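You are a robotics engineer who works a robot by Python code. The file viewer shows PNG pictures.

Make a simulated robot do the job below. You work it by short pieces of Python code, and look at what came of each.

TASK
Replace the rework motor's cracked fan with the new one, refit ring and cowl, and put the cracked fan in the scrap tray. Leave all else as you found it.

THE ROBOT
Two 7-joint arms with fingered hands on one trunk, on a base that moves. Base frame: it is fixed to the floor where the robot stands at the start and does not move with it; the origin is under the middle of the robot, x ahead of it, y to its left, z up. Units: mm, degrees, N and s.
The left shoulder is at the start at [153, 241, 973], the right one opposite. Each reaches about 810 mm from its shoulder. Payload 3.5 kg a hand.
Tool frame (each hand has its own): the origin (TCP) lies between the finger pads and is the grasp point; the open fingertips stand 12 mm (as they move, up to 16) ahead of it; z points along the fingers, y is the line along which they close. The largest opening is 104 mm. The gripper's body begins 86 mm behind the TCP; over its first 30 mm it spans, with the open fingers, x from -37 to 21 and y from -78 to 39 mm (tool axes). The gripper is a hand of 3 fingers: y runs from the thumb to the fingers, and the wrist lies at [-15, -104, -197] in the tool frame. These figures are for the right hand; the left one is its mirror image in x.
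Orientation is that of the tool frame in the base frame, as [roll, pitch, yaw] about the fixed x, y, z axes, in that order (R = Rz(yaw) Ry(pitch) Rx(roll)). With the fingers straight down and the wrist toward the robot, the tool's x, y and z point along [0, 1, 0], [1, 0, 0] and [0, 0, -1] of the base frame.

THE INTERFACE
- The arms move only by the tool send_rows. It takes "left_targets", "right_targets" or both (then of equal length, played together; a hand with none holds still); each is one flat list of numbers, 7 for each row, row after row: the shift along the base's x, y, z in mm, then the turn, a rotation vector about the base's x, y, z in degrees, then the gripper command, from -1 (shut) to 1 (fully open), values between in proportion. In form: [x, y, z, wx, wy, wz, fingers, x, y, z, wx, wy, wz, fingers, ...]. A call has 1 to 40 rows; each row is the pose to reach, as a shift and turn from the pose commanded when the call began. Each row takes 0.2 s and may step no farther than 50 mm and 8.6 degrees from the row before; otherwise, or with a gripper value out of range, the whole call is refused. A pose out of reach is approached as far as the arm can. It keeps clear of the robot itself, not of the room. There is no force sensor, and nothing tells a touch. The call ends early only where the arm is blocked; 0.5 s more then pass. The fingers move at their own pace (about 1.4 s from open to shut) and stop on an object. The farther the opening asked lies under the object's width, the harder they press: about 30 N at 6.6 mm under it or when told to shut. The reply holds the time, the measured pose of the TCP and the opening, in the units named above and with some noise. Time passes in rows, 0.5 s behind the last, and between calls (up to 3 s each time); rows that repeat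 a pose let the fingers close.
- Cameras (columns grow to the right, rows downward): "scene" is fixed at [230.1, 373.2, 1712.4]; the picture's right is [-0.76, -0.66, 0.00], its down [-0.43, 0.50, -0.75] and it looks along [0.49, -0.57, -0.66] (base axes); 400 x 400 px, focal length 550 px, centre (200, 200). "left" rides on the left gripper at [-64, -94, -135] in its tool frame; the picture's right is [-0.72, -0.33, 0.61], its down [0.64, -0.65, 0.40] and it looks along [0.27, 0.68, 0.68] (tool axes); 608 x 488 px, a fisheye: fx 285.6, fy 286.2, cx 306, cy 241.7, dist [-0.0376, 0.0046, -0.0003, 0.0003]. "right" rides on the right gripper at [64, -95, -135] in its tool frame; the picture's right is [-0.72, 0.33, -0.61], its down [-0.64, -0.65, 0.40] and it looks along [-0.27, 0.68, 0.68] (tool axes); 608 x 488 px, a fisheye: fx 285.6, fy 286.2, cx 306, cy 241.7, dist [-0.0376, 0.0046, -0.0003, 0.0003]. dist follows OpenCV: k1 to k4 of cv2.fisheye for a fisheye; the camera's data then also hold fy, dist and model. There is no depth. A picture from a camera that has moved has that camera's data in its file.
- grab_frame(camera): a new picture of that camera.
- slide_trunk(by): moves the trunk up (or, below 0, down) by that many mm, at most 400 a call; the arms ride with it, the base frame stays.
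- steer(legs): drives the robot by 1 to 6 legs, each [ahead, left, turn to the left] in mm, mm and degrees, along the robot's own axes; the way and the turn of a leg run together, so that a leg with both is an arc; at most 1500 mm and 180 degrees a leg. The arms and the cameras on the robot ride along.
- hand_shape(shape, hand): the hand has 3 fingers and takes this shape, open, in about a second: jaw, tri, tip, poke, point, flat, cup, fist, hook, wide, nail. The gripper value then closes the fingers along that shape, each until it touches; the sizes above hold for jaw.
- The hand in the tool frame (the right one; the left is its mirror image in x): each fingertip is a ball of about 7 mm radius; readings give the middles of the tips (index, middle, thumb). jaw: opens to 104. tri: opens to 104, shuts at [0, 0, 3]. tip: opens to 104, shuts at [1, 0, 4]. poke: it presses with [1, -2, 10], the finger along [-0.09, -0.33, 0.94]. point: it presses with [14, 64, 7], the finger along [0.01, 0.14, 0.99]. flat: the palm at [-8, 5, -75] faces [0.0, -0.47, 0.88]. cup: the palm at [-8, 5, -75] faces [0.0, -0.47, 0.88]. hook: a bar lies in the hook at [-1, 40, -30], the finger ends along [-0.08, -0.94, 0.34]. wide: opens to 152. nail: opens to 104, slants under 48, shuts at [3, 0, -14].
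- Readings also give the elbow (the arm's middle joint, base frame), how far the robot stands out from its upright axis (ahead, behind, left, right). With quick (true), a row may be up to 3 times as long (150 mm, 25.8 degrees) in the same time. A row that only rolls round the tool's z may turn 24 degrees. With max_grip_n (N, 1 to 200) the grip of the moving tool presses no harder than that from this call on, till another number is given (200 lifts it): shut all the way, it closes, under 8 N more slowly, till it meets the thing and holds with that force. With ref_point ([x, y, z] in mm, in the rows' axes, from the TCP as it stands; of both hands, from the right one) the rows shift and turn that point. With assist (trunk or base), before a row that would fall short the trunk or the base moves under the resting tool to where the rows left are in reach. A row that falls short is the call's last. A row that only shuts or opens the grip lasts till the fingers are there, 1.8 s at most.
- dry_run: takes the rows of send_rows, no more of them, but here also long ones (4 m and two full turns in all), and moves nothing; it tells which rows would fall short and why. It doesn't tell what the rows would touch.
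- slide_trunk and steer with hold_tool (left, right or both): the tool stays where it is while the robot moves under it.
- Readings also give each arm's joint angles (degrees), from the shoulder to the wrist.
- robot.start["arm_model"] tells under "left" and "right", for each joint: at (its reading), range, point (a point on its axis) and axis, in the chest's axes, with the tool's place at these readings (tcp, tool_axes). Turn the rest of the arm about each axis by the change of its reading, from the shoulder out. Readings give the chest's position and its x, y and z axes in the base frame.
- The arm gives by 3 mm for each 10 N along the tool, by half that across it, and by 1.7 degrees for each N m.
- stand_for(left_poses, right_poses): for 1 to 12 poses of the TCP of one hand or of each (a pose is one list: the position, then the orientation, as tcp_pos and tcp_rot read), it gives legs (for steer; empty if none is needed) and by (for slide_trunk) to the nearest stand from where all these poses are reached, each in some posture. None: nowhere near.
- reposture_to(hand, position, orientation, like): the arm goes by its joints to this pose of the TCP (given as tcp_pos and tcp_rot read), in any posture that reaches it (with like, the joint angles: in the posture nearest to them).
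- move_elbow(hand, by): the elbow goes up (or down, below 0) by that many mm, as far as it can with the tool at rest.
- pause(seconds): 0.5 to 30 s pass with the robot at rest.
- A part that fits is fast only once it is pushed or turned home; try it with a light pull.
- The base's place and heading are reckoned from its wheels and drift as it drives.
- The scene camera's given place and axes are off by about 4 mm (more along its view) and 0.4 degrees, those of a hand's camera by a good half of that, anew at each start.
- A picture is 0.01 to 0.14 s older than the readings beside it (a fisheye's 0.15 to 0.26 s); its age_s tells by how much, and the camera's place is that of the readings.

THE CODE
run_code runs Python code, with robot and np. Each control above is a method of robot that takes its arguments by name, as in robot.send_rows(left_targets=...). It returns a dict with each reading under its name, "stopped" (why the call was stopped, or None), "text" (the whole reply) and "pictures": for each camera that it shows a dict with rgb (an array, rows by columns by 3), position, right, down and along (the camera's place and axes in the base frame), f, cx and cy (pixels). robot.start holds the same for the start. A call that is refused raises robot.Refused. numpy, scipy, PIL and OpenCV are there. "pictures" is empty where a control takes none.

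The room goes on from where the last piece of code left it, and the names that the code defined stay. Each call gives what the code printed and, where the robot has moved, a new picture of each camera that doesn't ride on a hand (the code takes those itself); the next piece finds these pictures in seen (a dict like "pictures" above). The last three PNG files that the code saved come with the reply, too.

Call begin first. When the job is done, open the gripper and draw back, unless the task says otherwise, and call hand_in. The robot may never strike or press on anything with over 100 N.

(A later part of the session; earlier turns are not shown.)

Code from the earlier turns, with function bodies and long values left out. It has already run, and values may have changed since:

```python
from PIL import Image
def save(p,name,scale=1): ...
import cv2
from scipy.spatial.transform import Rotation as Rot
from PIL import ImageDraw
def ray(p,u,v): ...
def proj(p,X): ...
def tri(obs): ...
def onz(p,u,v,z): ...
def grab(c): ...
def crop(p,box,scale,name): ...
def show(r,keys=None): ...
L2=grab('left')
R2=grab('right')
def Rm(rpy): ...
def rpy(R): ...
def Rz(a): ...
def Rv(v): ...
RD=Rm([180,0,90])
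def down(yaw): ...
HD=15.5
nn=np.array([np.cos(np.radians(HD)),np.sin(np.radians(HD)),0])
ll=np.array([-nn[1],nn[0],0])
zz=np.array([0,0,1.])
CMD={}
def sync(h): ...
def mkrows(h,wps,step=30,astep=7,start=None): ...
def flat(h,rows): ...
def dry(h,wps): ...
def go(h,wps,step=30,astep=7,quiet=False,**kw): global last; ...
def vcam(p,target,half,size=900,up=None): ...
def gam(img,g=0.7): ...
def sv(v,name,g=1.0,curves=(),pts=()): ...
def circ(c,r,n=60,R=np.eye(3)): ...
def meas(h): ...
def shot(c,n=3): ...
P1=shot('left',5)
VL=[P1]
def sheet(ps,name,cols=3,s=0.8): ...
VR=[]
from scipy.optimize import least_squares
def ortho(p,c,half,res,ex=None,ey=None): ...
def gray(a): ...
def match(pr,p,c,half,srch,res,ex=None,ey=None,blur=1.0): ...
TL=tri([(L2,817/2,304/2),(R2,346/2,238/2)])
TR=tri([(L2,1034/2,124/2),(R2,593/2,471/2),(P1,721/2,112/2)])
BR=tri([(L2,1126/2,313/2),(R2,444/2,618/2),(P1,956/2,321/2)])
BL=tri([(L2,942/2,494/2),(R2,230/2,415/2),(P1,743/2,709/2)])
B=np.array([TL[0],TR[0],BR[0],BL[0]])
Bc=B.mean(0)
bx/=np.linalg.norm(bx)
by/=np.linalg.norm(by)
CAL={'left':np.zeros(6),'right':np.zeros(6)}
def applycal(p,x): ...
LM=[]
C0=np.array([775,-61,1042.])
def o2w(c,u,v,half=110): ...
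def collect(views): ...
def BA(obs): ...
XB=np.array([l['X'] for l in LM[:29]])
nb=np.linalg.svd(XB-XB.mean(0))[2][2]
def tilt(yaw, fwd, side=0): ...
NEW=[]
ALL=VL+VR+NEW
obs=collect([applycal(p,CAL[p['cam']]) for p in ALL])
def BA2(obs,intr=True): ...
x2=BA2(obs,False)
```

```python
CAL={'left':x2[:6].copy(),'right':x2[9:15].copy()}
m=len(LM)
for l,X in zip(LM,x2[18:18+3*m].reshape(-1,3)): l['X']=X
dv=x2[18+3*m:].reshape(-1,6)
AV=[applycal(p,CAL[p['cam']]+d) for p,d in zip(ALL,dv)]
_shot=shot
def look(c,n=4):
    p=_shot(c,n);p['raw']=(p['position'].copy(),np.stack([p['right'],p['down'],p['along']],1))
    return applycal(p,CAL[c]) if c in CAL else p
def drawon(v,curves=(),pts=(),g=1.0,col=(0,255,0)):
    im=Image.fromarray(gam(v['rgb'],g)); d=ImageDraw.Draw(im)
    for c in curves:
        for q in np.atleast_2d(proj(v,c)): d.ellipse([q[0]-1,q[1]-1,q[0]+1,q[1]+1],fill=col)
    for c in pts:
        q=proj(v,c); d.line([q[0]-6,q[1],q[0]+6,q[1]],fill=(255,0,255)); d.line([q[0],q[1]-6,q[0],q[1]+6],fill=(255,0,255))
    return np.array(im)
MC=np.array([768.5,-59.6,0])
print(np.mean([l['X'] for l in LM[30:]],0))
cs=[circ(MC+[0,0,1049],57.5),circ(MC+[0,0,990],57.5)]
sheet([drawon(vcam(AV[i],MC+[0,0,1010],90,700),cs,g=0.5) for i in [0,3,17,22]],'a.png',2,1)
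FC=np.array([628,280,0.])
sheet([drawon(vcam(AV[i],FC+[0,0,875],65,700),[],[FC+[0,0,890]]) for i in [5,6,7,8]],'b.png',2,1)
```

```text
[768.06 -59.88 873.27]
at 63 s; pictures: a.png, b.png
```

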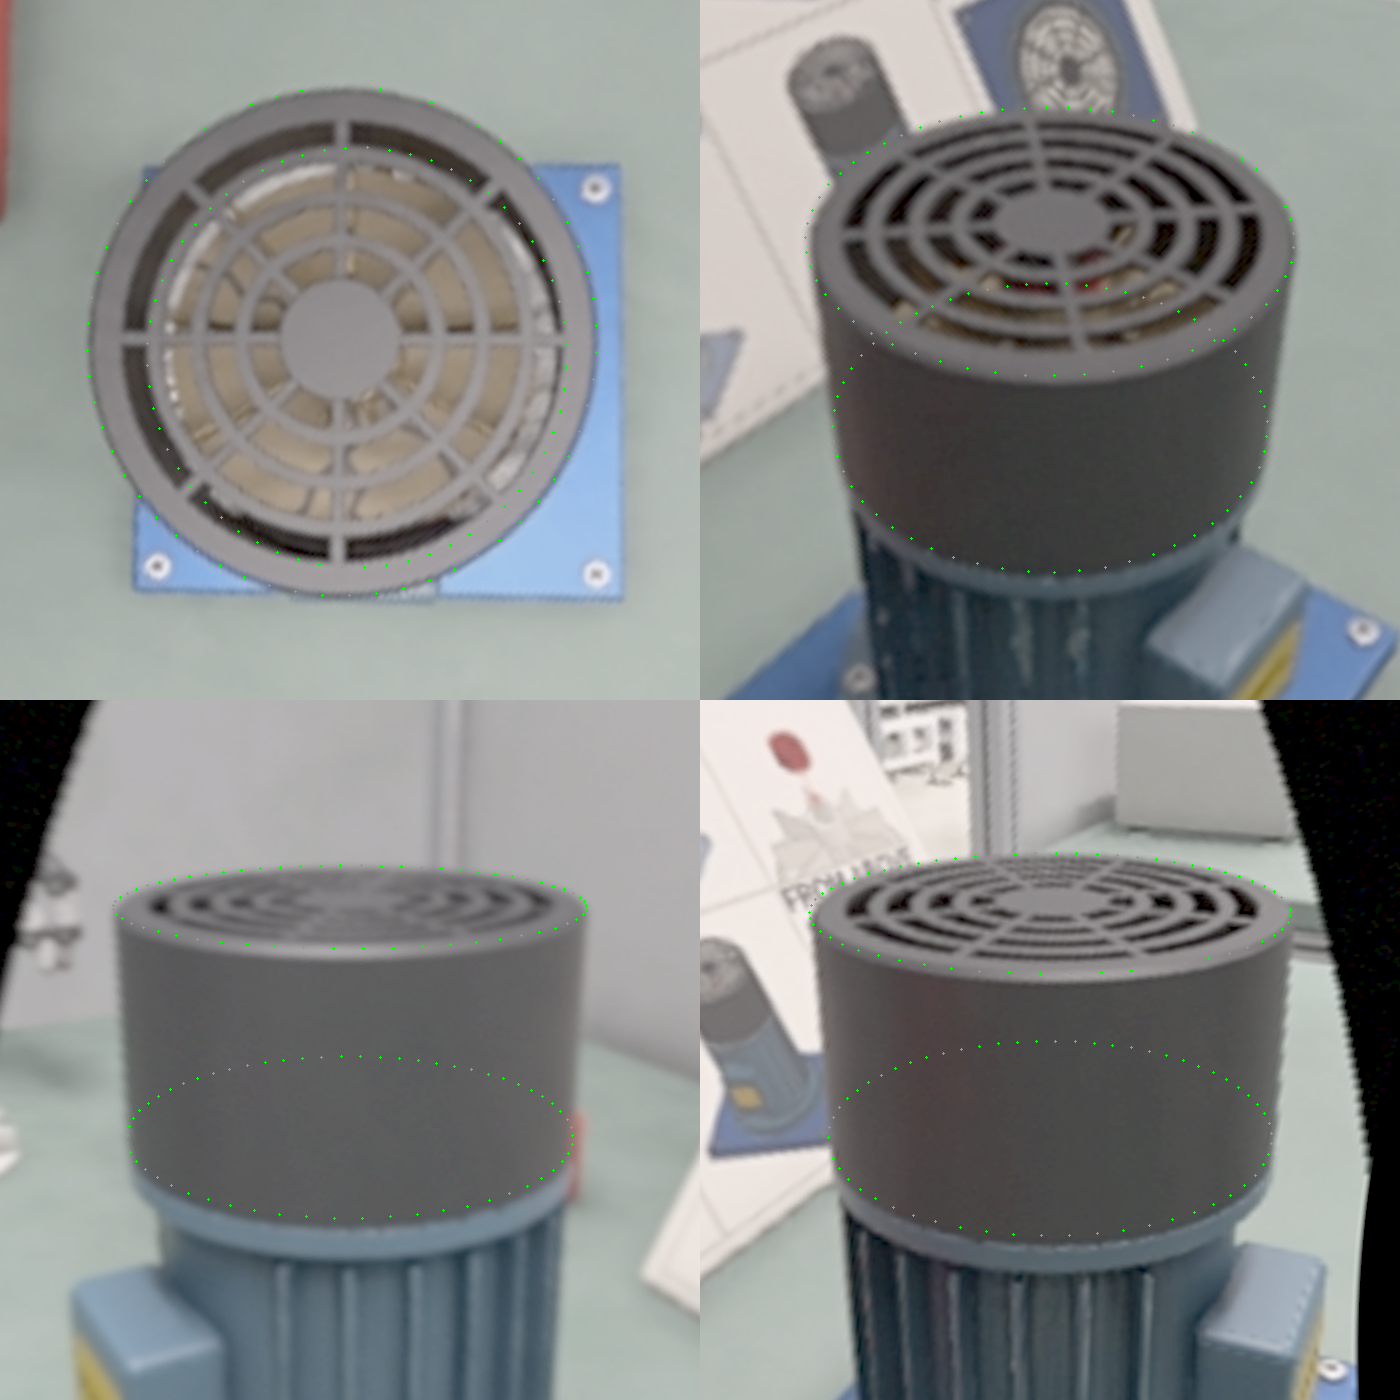

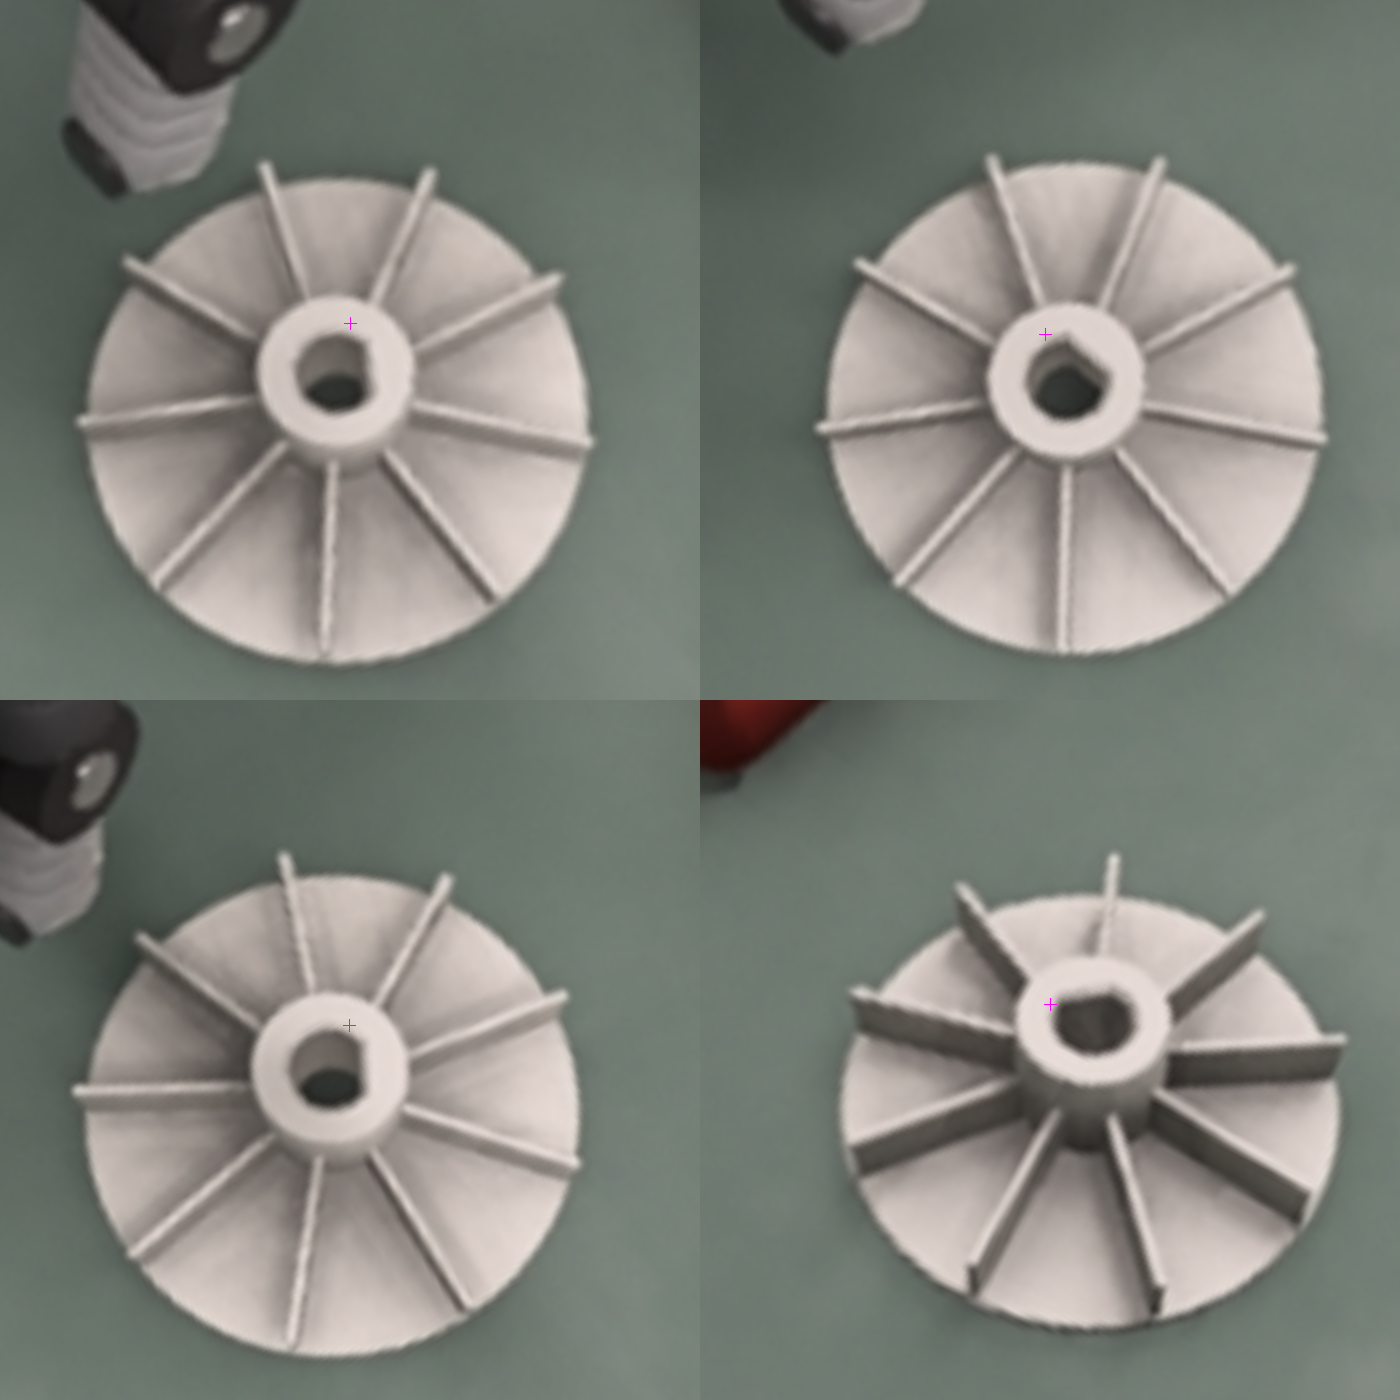

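```python
vs=[vcam(AV[i],FC+[0,0,875],65,700) for i in [5,6,7,8]]
print('hub',tri([(vs[0],336,370),(vs[1],366,380),(vs[2],330,368),(vs[3],393,320)]))
# blade tips: in view 0 the tips clockwise from right-below
print('tip',tri([(vs[0],592,441),(vs[1],595,269),(vs[2],579,464),(vs[3],560,213)]))
print('tip',tri([(vs[0],561,277),(vs[1],461,160),(vs[2],567,296),(vs[3],414,156)]))
print('tip',tri([(vs[0],432,170),(vs[1],292,158),(vs[2],448,176),(vs[3],260,186)]))
print('tip',tri([(vs[0],265,163),(vs[1],157,262),(vs[2],284,155),(vs[3],152,292)]))
def edgefit(views,x0,rad_free=True,sign=1,rng=2.0,mask=None,n=72,ch=None,it=4):
    # fit a horizontal circle (cx,cy,z,r) to the strongest radial edges
    x=np.array(x0,float)
    for _ in range(it):
        O=[]
        for vi,p in enumerate(views):
            g=cv2.GaussianBlur(gray(p['rgb']) if ch is None else ch(p['rgb'].astype(np.float32)),(0,0),0.5)
            t=np.linspace(0,2*np.pi,n,endpoint=False);dr=np.linspace(-rng,rng,41)
            X=np.stack([x[0]+(x[3]+dr[None])*np.cos(t)[:,None],x[1]+(x[3]+dr[None])*np.sin(t)[:,None],np.full((n,41),x[2])],-1)
            uv=proj(p,X.reshape(-1,3)).reshape(n,41,2)
            from scipy.ndimage import map_coordinates
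            I=map_coordinates(g,[uv[...,1],uv[...,0]],order=3);G=np.gradient(I,axis=1)
            G=-G*sign if sign else abs(G)
            for a in range(n):
                k=G[a].argmax()
                if 0<k<40 and G[a,k]>0.15 and (mask is None or mask(p,X[a,20],x)): O.append((vi,uv[a,k]))
        rays=[ray(views[vi],*uv) for vi,uv in O];o=np.array([r[0] for r in rays]);d=np.array([r[1] for r in rays])
        def f(y):
            P=o+d*((y[2]-o[:,2])/d[:,2])[:,None]
            return np.concatenate([np.hypot(P[:,0]-y[0],P[:,1]-y[1])-y[3],[(y[3]-x0[3])*(0.01 if rad_free else 100),(y[2]-x0[2])*0.01]])
        s=least_squares(f,x,loss='cauchy',f_scale=0.2);x=s.x
    return x,len(O),np.median(abs(s.fun))
fv=[AV[i] for i in [5,6,7,8]]
print(edgefit(fv,[624,276,886,14],sign=1))
print(edgefit(fv,[624,276,862,48],sign=1,rng=4))
```

```text
hub (array([621.6, 275. , 887.7]), [0.1, 0.5, 0.3, 0.3])
tip (array([643.7, 238.1, 887.8]), [7.4, 7.5, 7.7, 22.5])
tip (array([653. , 262.1, 907.4]), [4.8, 7.1, 5.3, 16.1])
tip (array([648.2, 288.8, 913.7]), [1.6, 4.7, 1.9, 5.1])
tip (array([630.8, 308.8, 910.2]), [3.7, 3.3, 3.7, 8.1])
(array([621.63, 274.99, 888.16,  13.68]), 287, np.float64(0.23707686815725104))
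(array([621.66, 274.89, 863.19,  47.8 ]), 278, np.float64(0.22931090126991194))
at 63 s; pictures: none, as the robot has not moved
```

```python
r=robot.hand_shape(shape='wide',hand='right');print(r['right_fingertips'],r['right_finger_gap'])
go('right',[([768.5,-200,1130],down(HD)),([768.5,-59.6,1110],down(HD))],step=40)
go('left',[([720,200,1010],tilt(HD-60,30,0))],step=40)
a=look('left');b=look('right');s=grab('scene')
save(a,'left.png',2);save(b,'right.png',2)
sv(vcam(a,[768.5,-59.6,1110],130,900),'a.png',0.7)
print(b['right_tips'])
```

```text
[[6.7, 83.3, -13.5], [-11.3, 82.1, -11.7], [2.8, -82.4, -14.4]] 149.6
right [765.4, -61.1, 1112.2] [-179.9, 0.0, 105.3] gap 151.6 err [-3.1 -1.5  2.2] [-0.   0.1 -0.2] q [84.4, 16.1, -71.5, 96.0, 45.6, -95.8, 70.3] t 66.7
left [719.3, 199.7, 1009.6] [149.7, -0.1, 45.3] gap 103.8 err [-0.7 -0.3 -0.4] [-0.1 -0.3 -0.2] q [49.0, 51.6, -47.1, 79.0, 122.6, -47.0, -68.6] t 68.8
[[  6.7  83.3 -13.5]
 [-10.4  82.8 -12.6]
 [  0.2 -83.2 -15.2]]
at 70 s; pictures: scene, left.png, right.png, a.png
```

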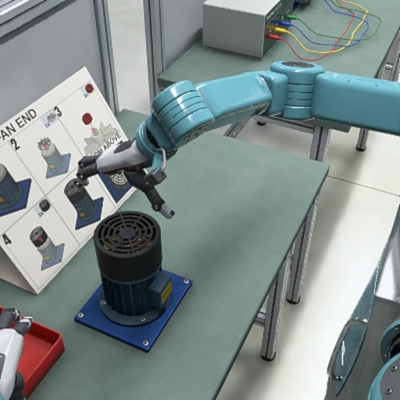

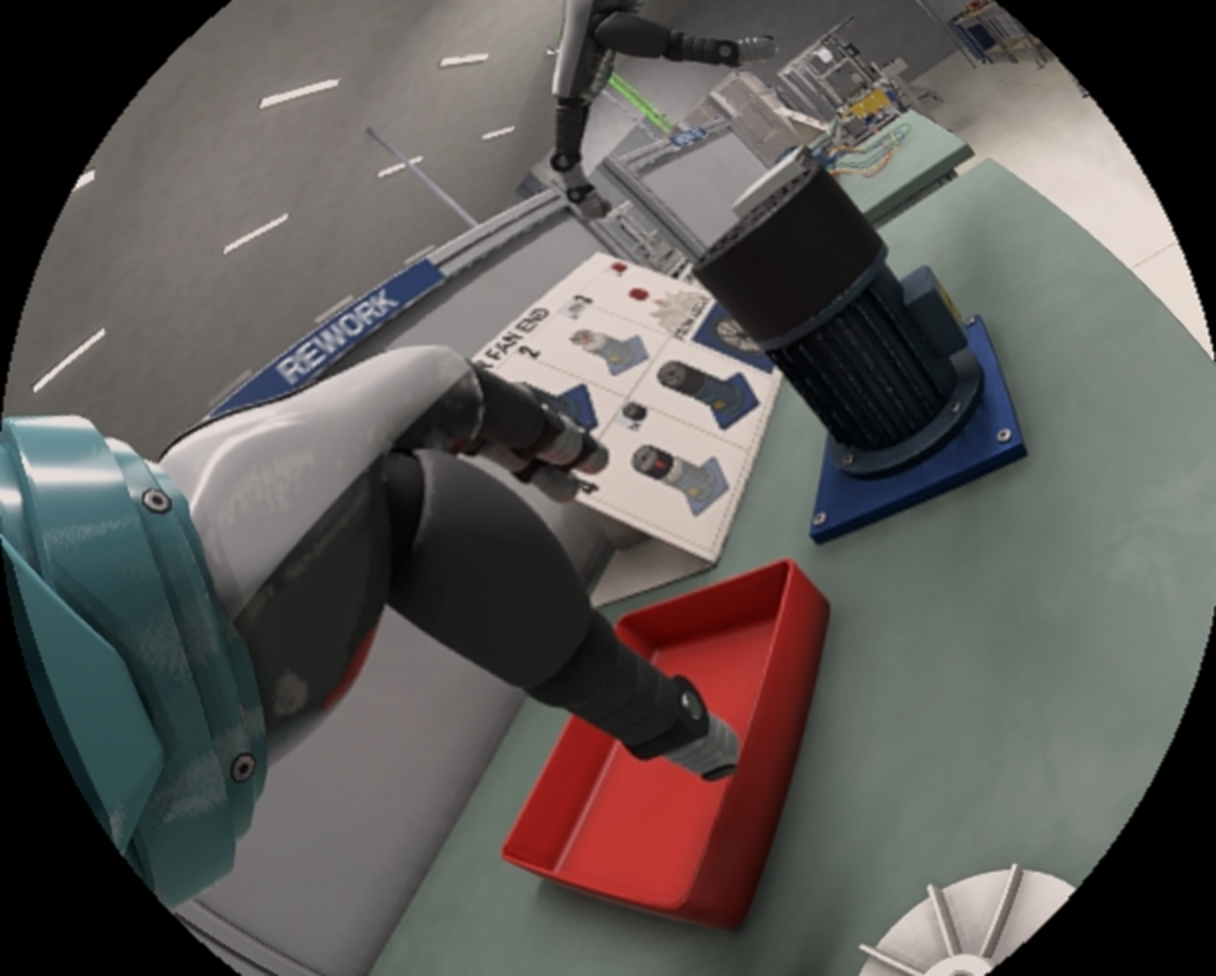

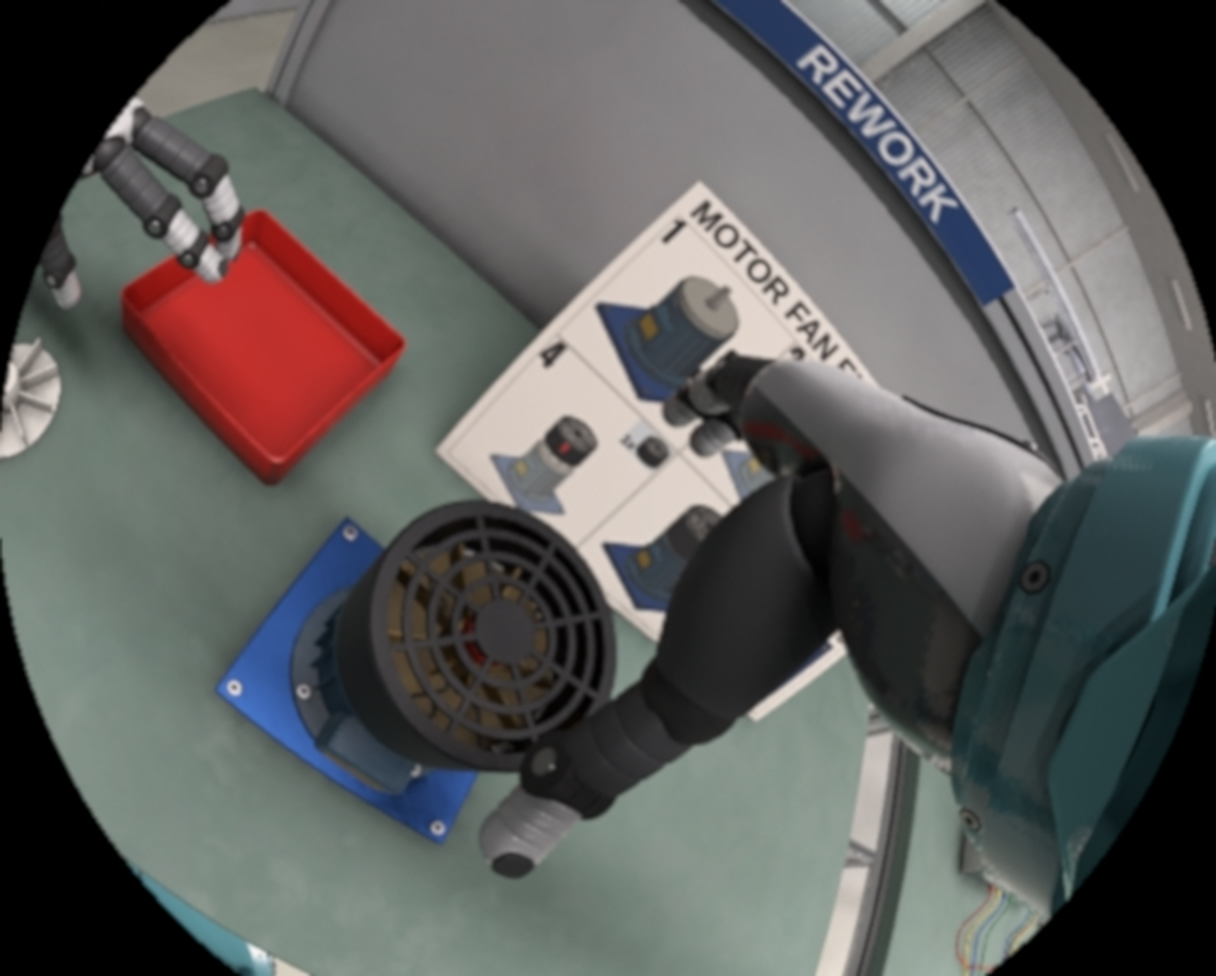

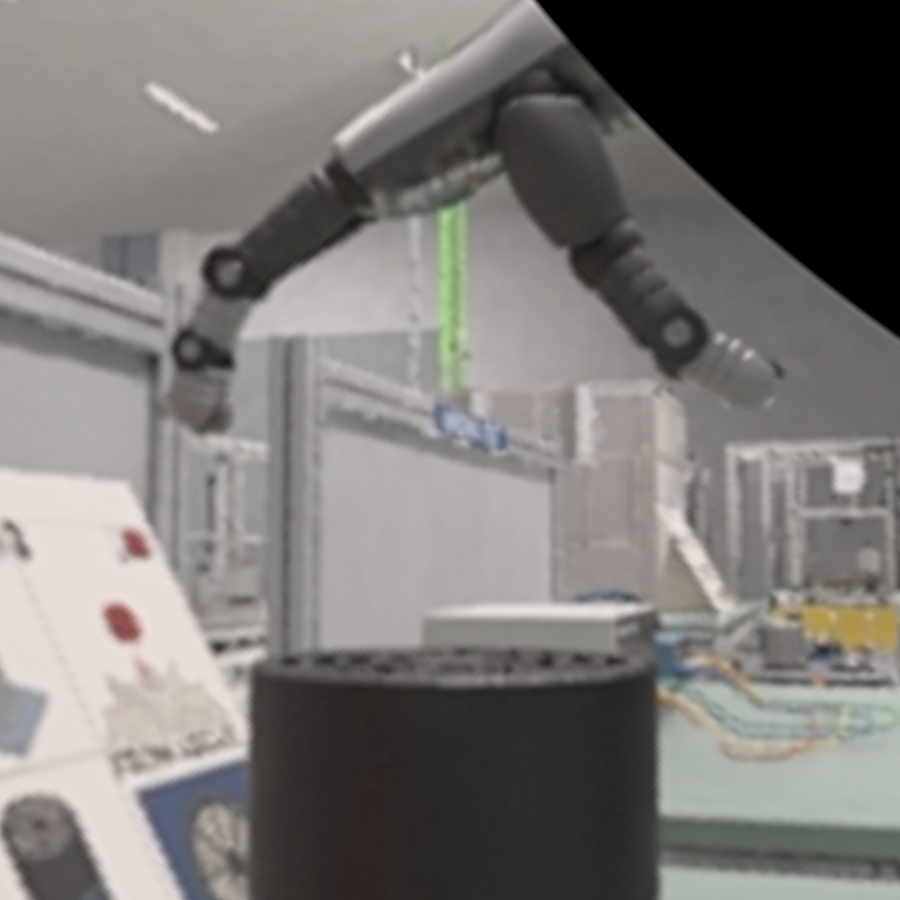

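```python
def fine(h,pos,R,n=2,tol=0.4,**kw):
    for i in range(n+1):
        r=robot.pause(seconds=0.5);p=np.array(r[h+'_tcp_pos']);Rr=Rm(r[h+'_tcp_rot'])
        CMD[h]=(p,Rr)
        if i==n or (np.linalg.norm(p-pos)<tol and np.linalg.norm(Rot.from_matrix(Rr@R.T).as_rotvec(degrees=True))<0.25): break
        go(h,[(pos,R)],quiet=True,**kw)
    print(h,'fine',p,(p-pos),rpy(Rr))
fine('right',np.array([768.5,-59.6,1110]),down(HD))
go('right',[(None,None,0.5)])
a=look('left');print(a['right_tips'],a['r']['right_finger_gap'])
v=vcam(a,[768.5,-59.6,1130],100,900)
T=a['right_p']+a['right_tips']@a['right_R'].T
cs=[a['right_p']+np.array([nn*y+zz*z for y in (-57.5,57.5) for z in np.arange(-40,50,5)])]
Image.fromarray(drawon(v,cs,list(T)+[a['right_p']],0.7)).save('a.png')
```

```text
right fine [ 768.2  -60.6 1110.9] [-0.3 -1.   0.9] [179.8   0.4 105.9]
right [768.1, -60.5, 1110.9] [179.8, 0.4, 105.9] gap 107.0 err [-0.1  0.1  0. ] [0. 0. 0.] q [84.3, 16.1, -71.7, 95.7, 45.3, -95.3, 69.5] t 73.9
[[  6.2  63.5  -0.8]
 [-10.3  65.    0.1]
 [  0.2 -63.6  -0.2]] 114.6
at 74 s; pictures: scene, a.png
```

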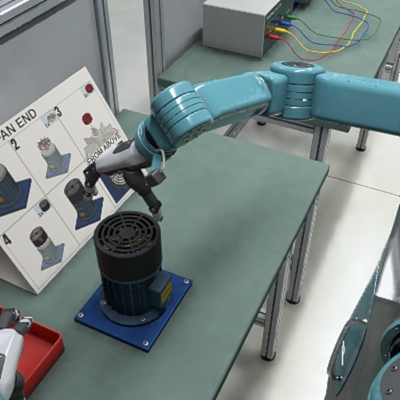

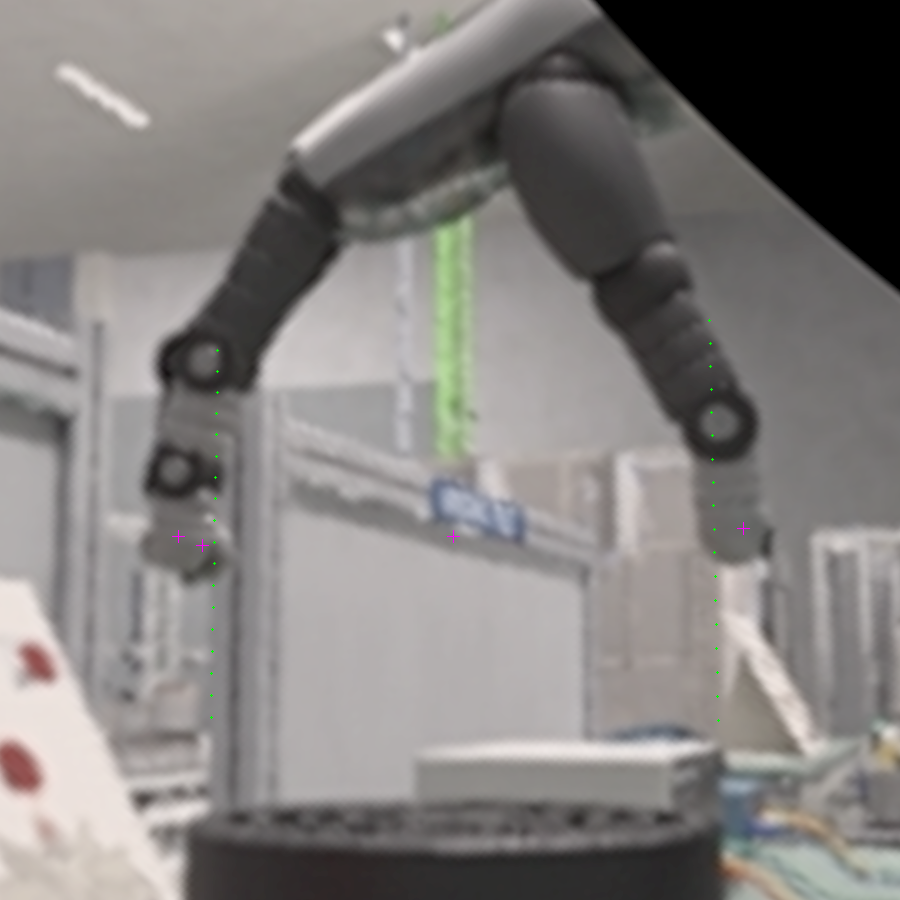

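```python
go('right',[(None,None,1.0)])
G1=MC+ll*1+[0,0,1034]
go('right',[(G1,down(HD))],step=15)
fine('right',G1,down(HD),n=1)
a=look('left');b=look('right')
sv(vcam(a,[768.5,-59.6,1040],100,900),'a.png',0.6);save(b,'right.png',2)
```

```text
right [768.1, -60.5, 1110.9] [179.8, 0.4, 105.9] gap 151.3 err [-0.1  0.1  0. ] [0. 0. 0.] q [84.3, 16.1, -71.7, 95.7, 45.3, -95.3, 69.5] t 75.5
right [768.5, -56.8, 1034.8] [-179.9, -0.1, 105.4] gap 151.4 err [0.3 1.8 0.8] [ 0.1  0.1 -0.1] q [77.1, 16.5, -76.7, 94.4, 38.6, -88.4, 72.6] t 77.6
right fine [ 769.5  -58.1 1032.8] [ 1.27  0.54 -1.2 ] [-179.9   -0.1  105.4]
at 80 s; pictures: scene, a.png, right.png
```

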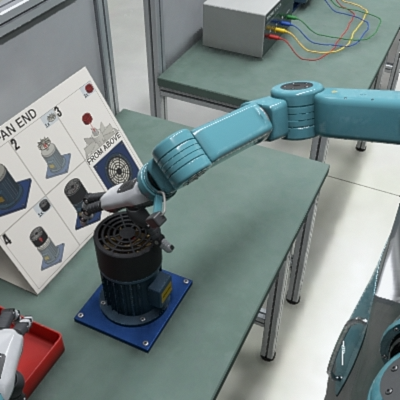

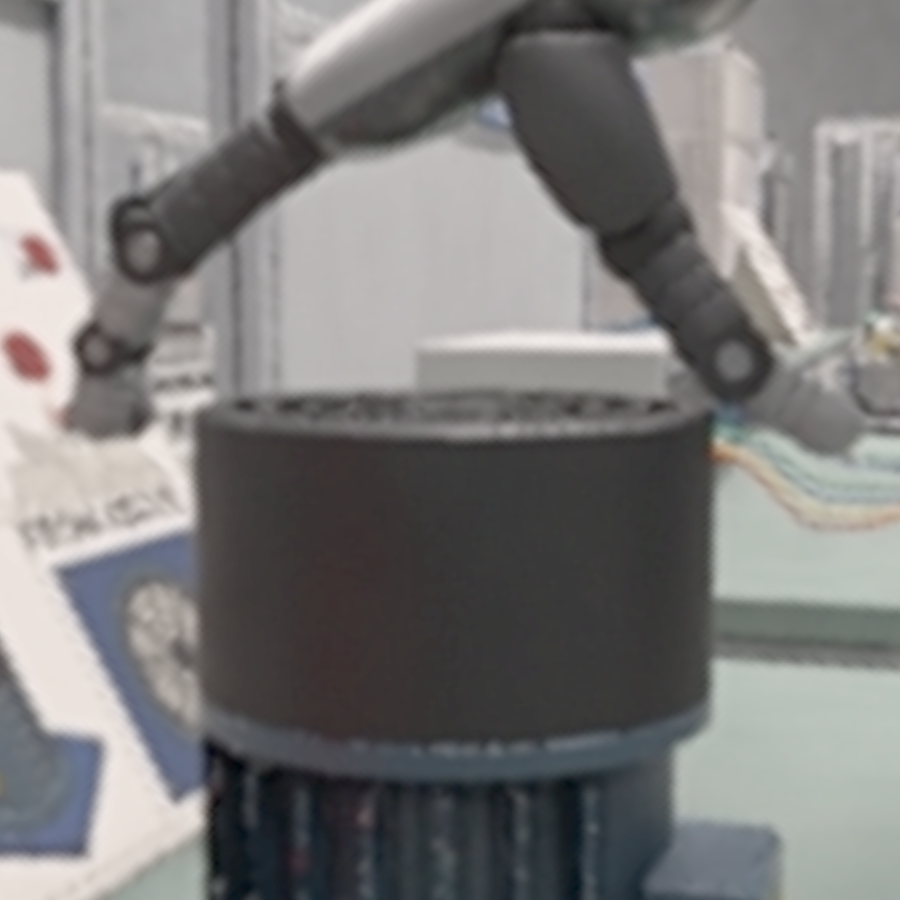

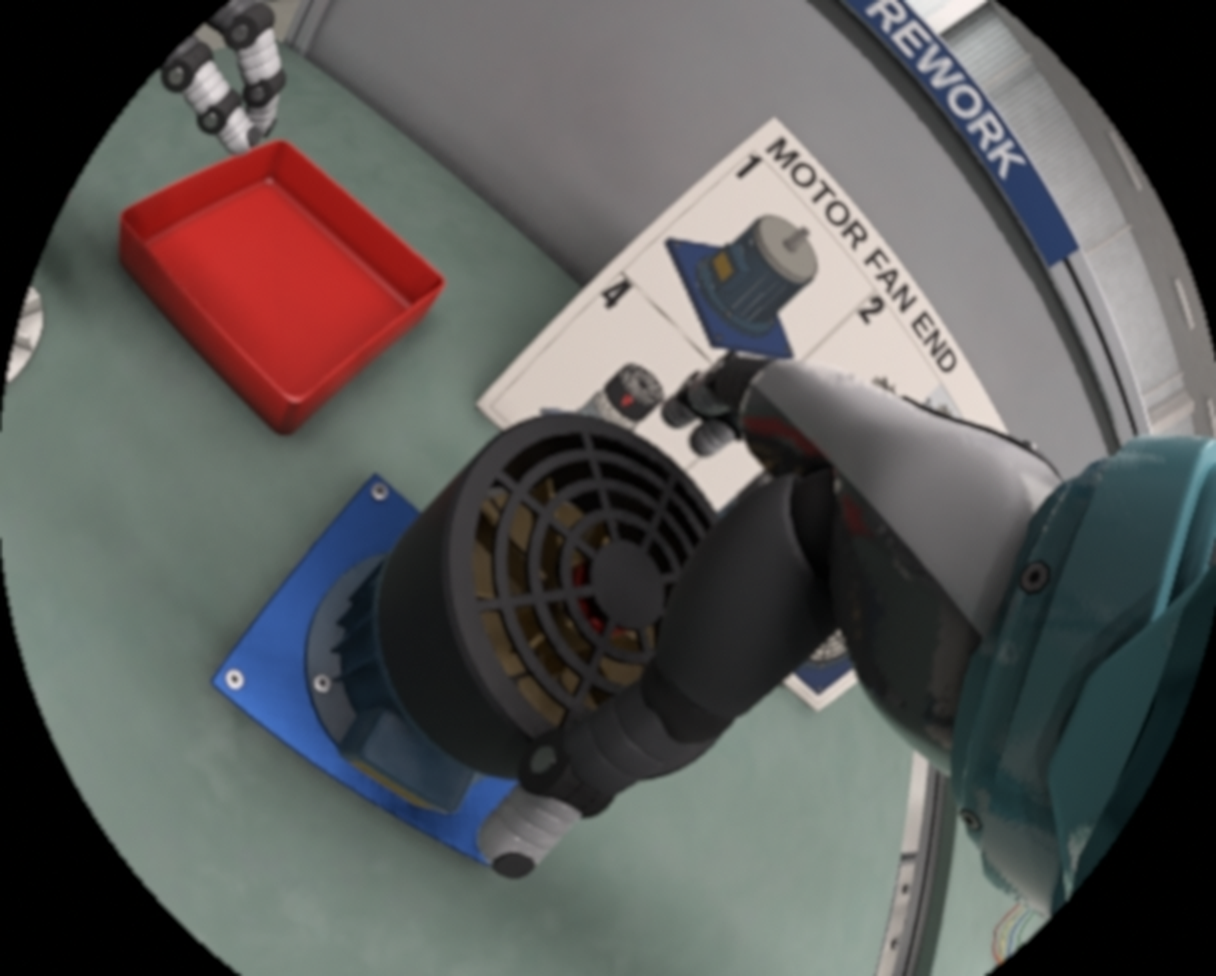

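```python
go('right',[(CMD['right'][0]-nn*2.5+zz*3.5,None)])
go('right',[(None,None,0.7)])
go('right',[(None,None,0.3),(None,None,0.3),(None,None,0.3)],max_grip_n=30)
a=look('left');b=look('right');print(b['right_tips'],b['r']['right_finger_gap'],b['right_p'])
sv(vcam(a,[768.5,-59.6,1040],100,900),'a.png',0.6);save(b,'right.png',2)
```

```text
right [767.4, -58.1, 1035.2] [180.0, -0.1, 105.4] gap 151.4 err [ 0.3  0.7 -1.1] [ 0.  -0.1 -0. ] q [77.1, 17.0, -76.5, 95.5, 38.7, -88.9, 72.8] t 80.7
right [767.7, -58.2, 1035.0] [-179.9, -0.1, 105.4] gap 131.0 err [ 0.6  0.6 -1.3] [0. 0. 0.] q [77.1, 17.0, -76.5, 95.5, 38.7, -89.0, 72.8] t 82.4
right [766.6, -58.9, 1037.4] [179.8, -0.2, 105.5] gap 114.0 err [-0.5 -0.1  1.1] [ 0.2 -0.3  0.1] q [77.2, 17.2, -76.5, 95.8, 38.5, -89.0, 72.9] t 83.9
[[  6.   63.6  -0.3]
 [-11.3  61.3   1.9]
 [  0.3 -63.3  -1.4]] 114.5 [ 766.5  -59.2 1036.5]
at 85 s; pictures: scene, a.png, right.png
```

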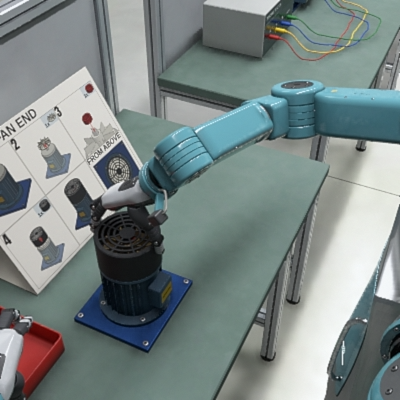

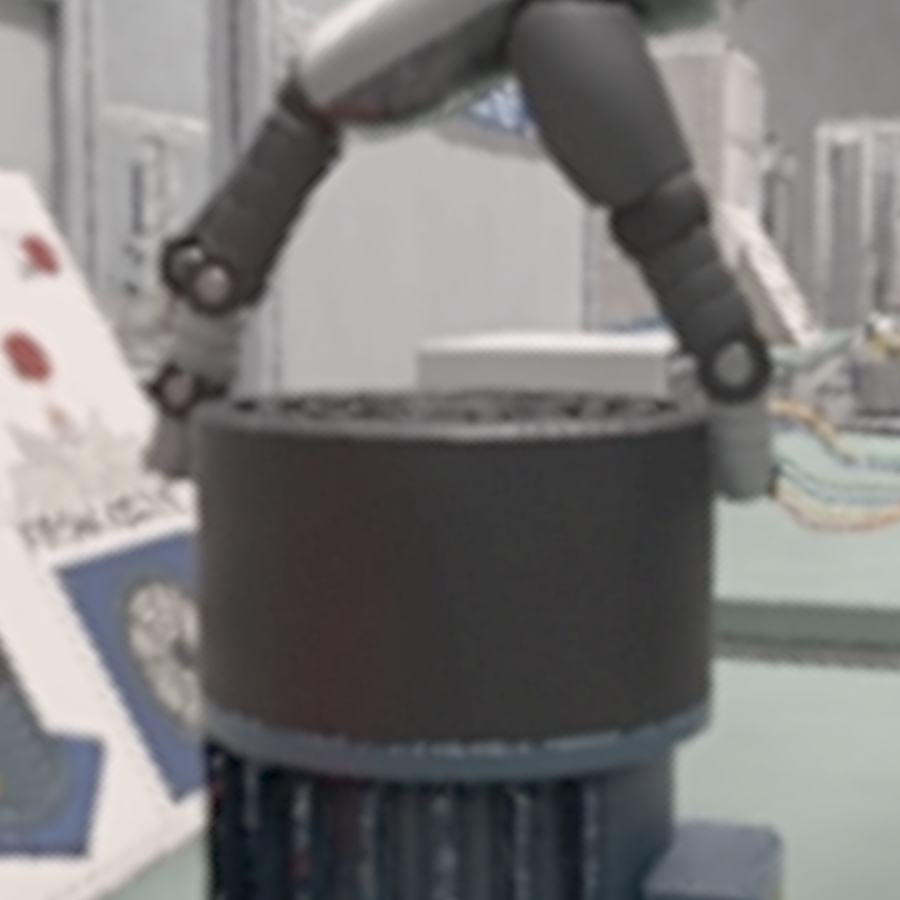

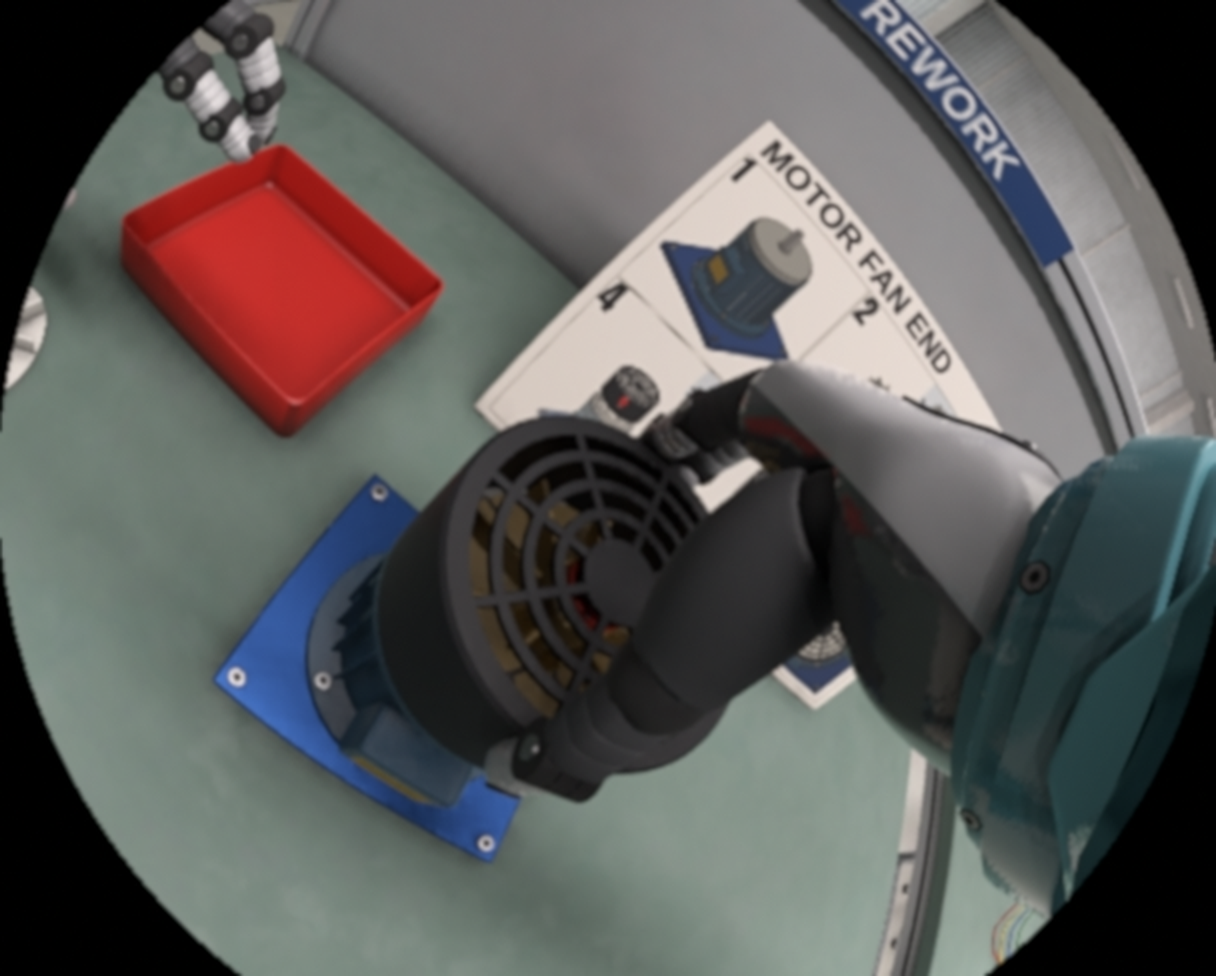

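```python
COWL_GRIP=(b['right_p'].copy(),b['right_R'].copy(),CMD['right'][0].copy(),CMD['right'][1].copy()); COWL_A=a;COWL_B=b
ims=[]
for dz in [3,3,4]:
    go('right',[(CMD['right'][0]+zz*dz,None)],step=1.5)
    a=look('left',2);print(a['right_tips'].ravel(),a['right_p'])
    ims.append(gam(vcam(a,[768.5,-59.6,1030],90,600)['rgb'],0.6))
sheet(ims,'a.png',3,0.85)
```

```text
right [766.7, -59.1, 1038.0] [-179.8, -0.1, 105.3] gap 111.9 err [-0.4 -0.3 -1.3] [-0.   0.1 -0.1] q [77.2, 17.1, -76.3, 95.9, 38.9, -89.4, 72.9] t 85.8
[  6.   63.6  -0.3 -11.2  62.9   2.3   0.8 -62.    0.2] [ 766.3  -59.3 1038.3]
right [764.8, -59.7, 1039.2] [-179.3, -0.1, 105.4] gap 110.6 err [-2.3 -0.9 -3.1] [-0.2  0.6  0. ] q [77.4, 16.9, -76.0, 95.5, 39.5, -89.7, 72.5] t 87.1
[  5.6  66.   -0.2 -11.2  62.9   2.3   0.8 -62.    0.2] [ 765.   -59.6 1039.3]
right [765.0, -59.7, 1044.2] [-179.8, -0.2, 105.6] gap 110.0 err [-2.1 -0.9 -2.1] [0.1 0.1 0.2] q [77.7, 17.2, -75.8, 96.2, 39.4, -89.9, 72.5] t 88.5
[  5.6  66.   -0.2 -11.2  62.9   2.3   0.8 -62.    0.2] [ 765.1  -59.7 1044.3]
at 89 s; pictures: scene, a.png
```

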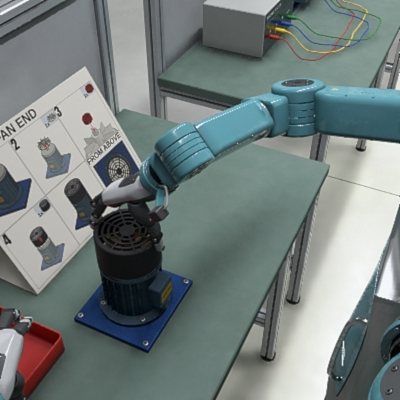

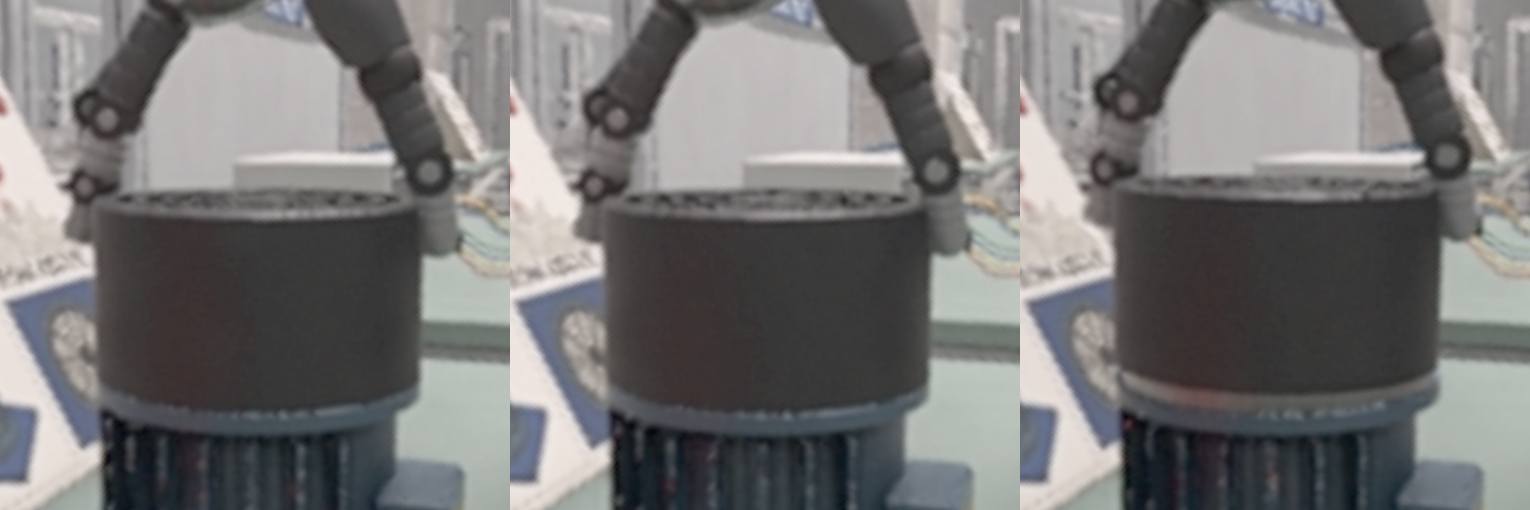

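```python
ims=[]
for dz in [5,8,15]:
    go('right',[(CMD['right'][0]+zz*dz,None)],step=2)
    a=look('left',2);print(a['right_tips'].ravel(),a['right_p'])
    ims.append(gam(vcam(a,[768.5,-59.6,1030],90,600)['rgb'],0.6))
sheet(ims,'a.png',3,0.85)
```

```text
right [767.3, -59.8, 1049.6] [179.9, -0.2, 105.4] gap 110.0 err [ 0.2 -1.  -1.7] [ 0.1 -0.2 -0. ] q [78.2, 17.0, -75.3, 96.0, 39.7, -90.4, 72.3] t 90.0
[  7.3  64.4  -0.1 -11.2  62.9   2.3   0.  -61.7  -0.2] [ 767.   -59.8 1049.5]
right [767.0, -59.5, 1058.6] [179.9, -0.2, 105.4] gap 110.6 err [-0.1 -0.7 -0.7] [ 0.1 -0.2 -0. ] q [79.0, 17.0, -74.6, 96.5, 40.5, -91.3, 72.0] t 91.6
[  5.7  64.    0.  -11.2  62.9   2.3   0.  -61.7  -0.2] [ 767.   -59.5 1058.5]
right [766.2, -60.0, 1074.6] [179.9, -0.2, 105.4] gap 110.5 err [-0.9 -1.2  0.3] [ 0.1 -0.2 -0. ] q [81.2, 17.1, -74.6, 96.6, 42.6, -92.1, 72.1] t 94.0
[  5.7  64.    0.  -11.2  62.9   2.3   0.6 -62.8   0.3] [ 766.2  -60.  1074.4]
at 95 s; pictures: scene, a.png
```

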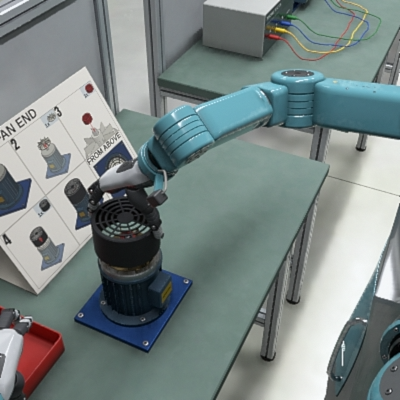

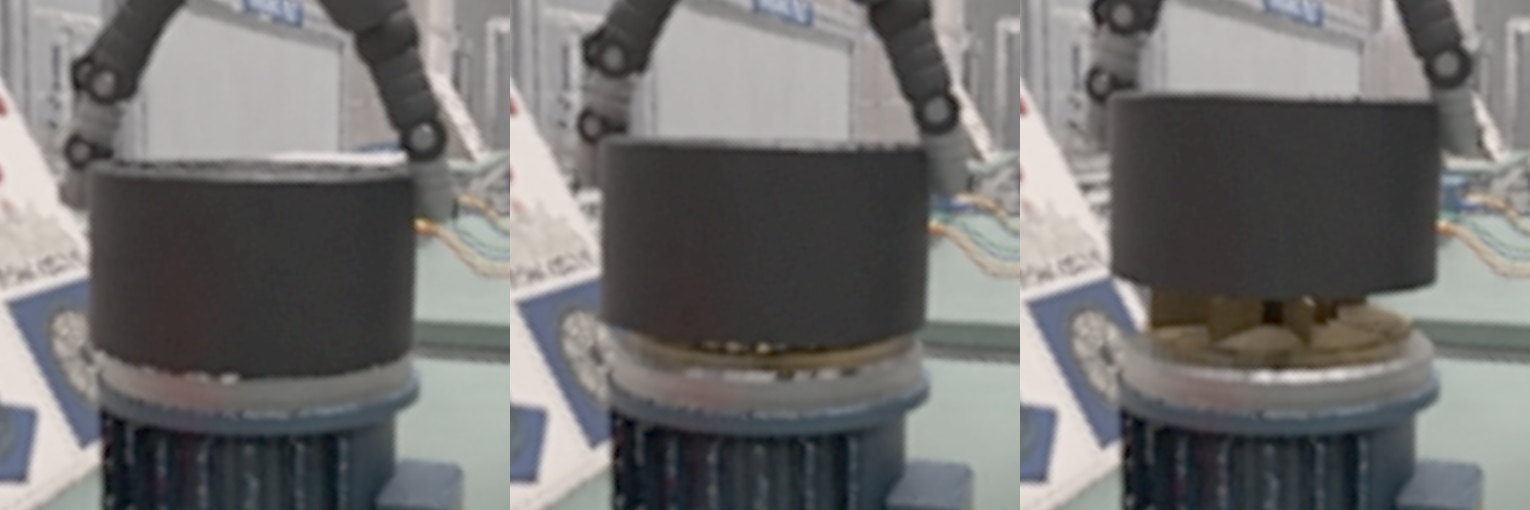

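```python
go('right',[(CMD['right'][0]+zz*50,None)],step=8)
a=look('left',2);sv(vcam(a,[768.5,-59.6,1050],110,800),'a.png',0.6)
CP=MC-270*ll-40*nn
p0=CMD['right'][0]
go('right',[([CP[0],CP[1],p0[2]],None),([CP[0],CP[1],930],None)],step=20)
b=look('right');save(b,'right.png',2);print(b['right_tips'].ravel())
```

```text
right [767.4, -60.4, 1122.9] [179.9, -0.2, 105.4] gap 110.5 err [ 0.3 -1.6 -1.4] [ 0.1 -0.2 -0. ] q [85.6, 16.0, -70.7, 95.8, 46.7, -96.5, 69.8] t 96.4
right [801.9, -331.0, 929.4] [179.9, -0.2, 105.4] gap 109.1 err [-0.2 -0.5 -0.6] [ 0.1 -0.2 -0. ] q [54.4, 62.1, -69.6, 110.2, 36.9, -58.2, 57.9] t 102.0
[  5.9  62.9  -0.9 -11.6  61.9   2.8   1.8 -62.4  -0.1]
at 103 s; pictures: scene, a.png, right.png
```

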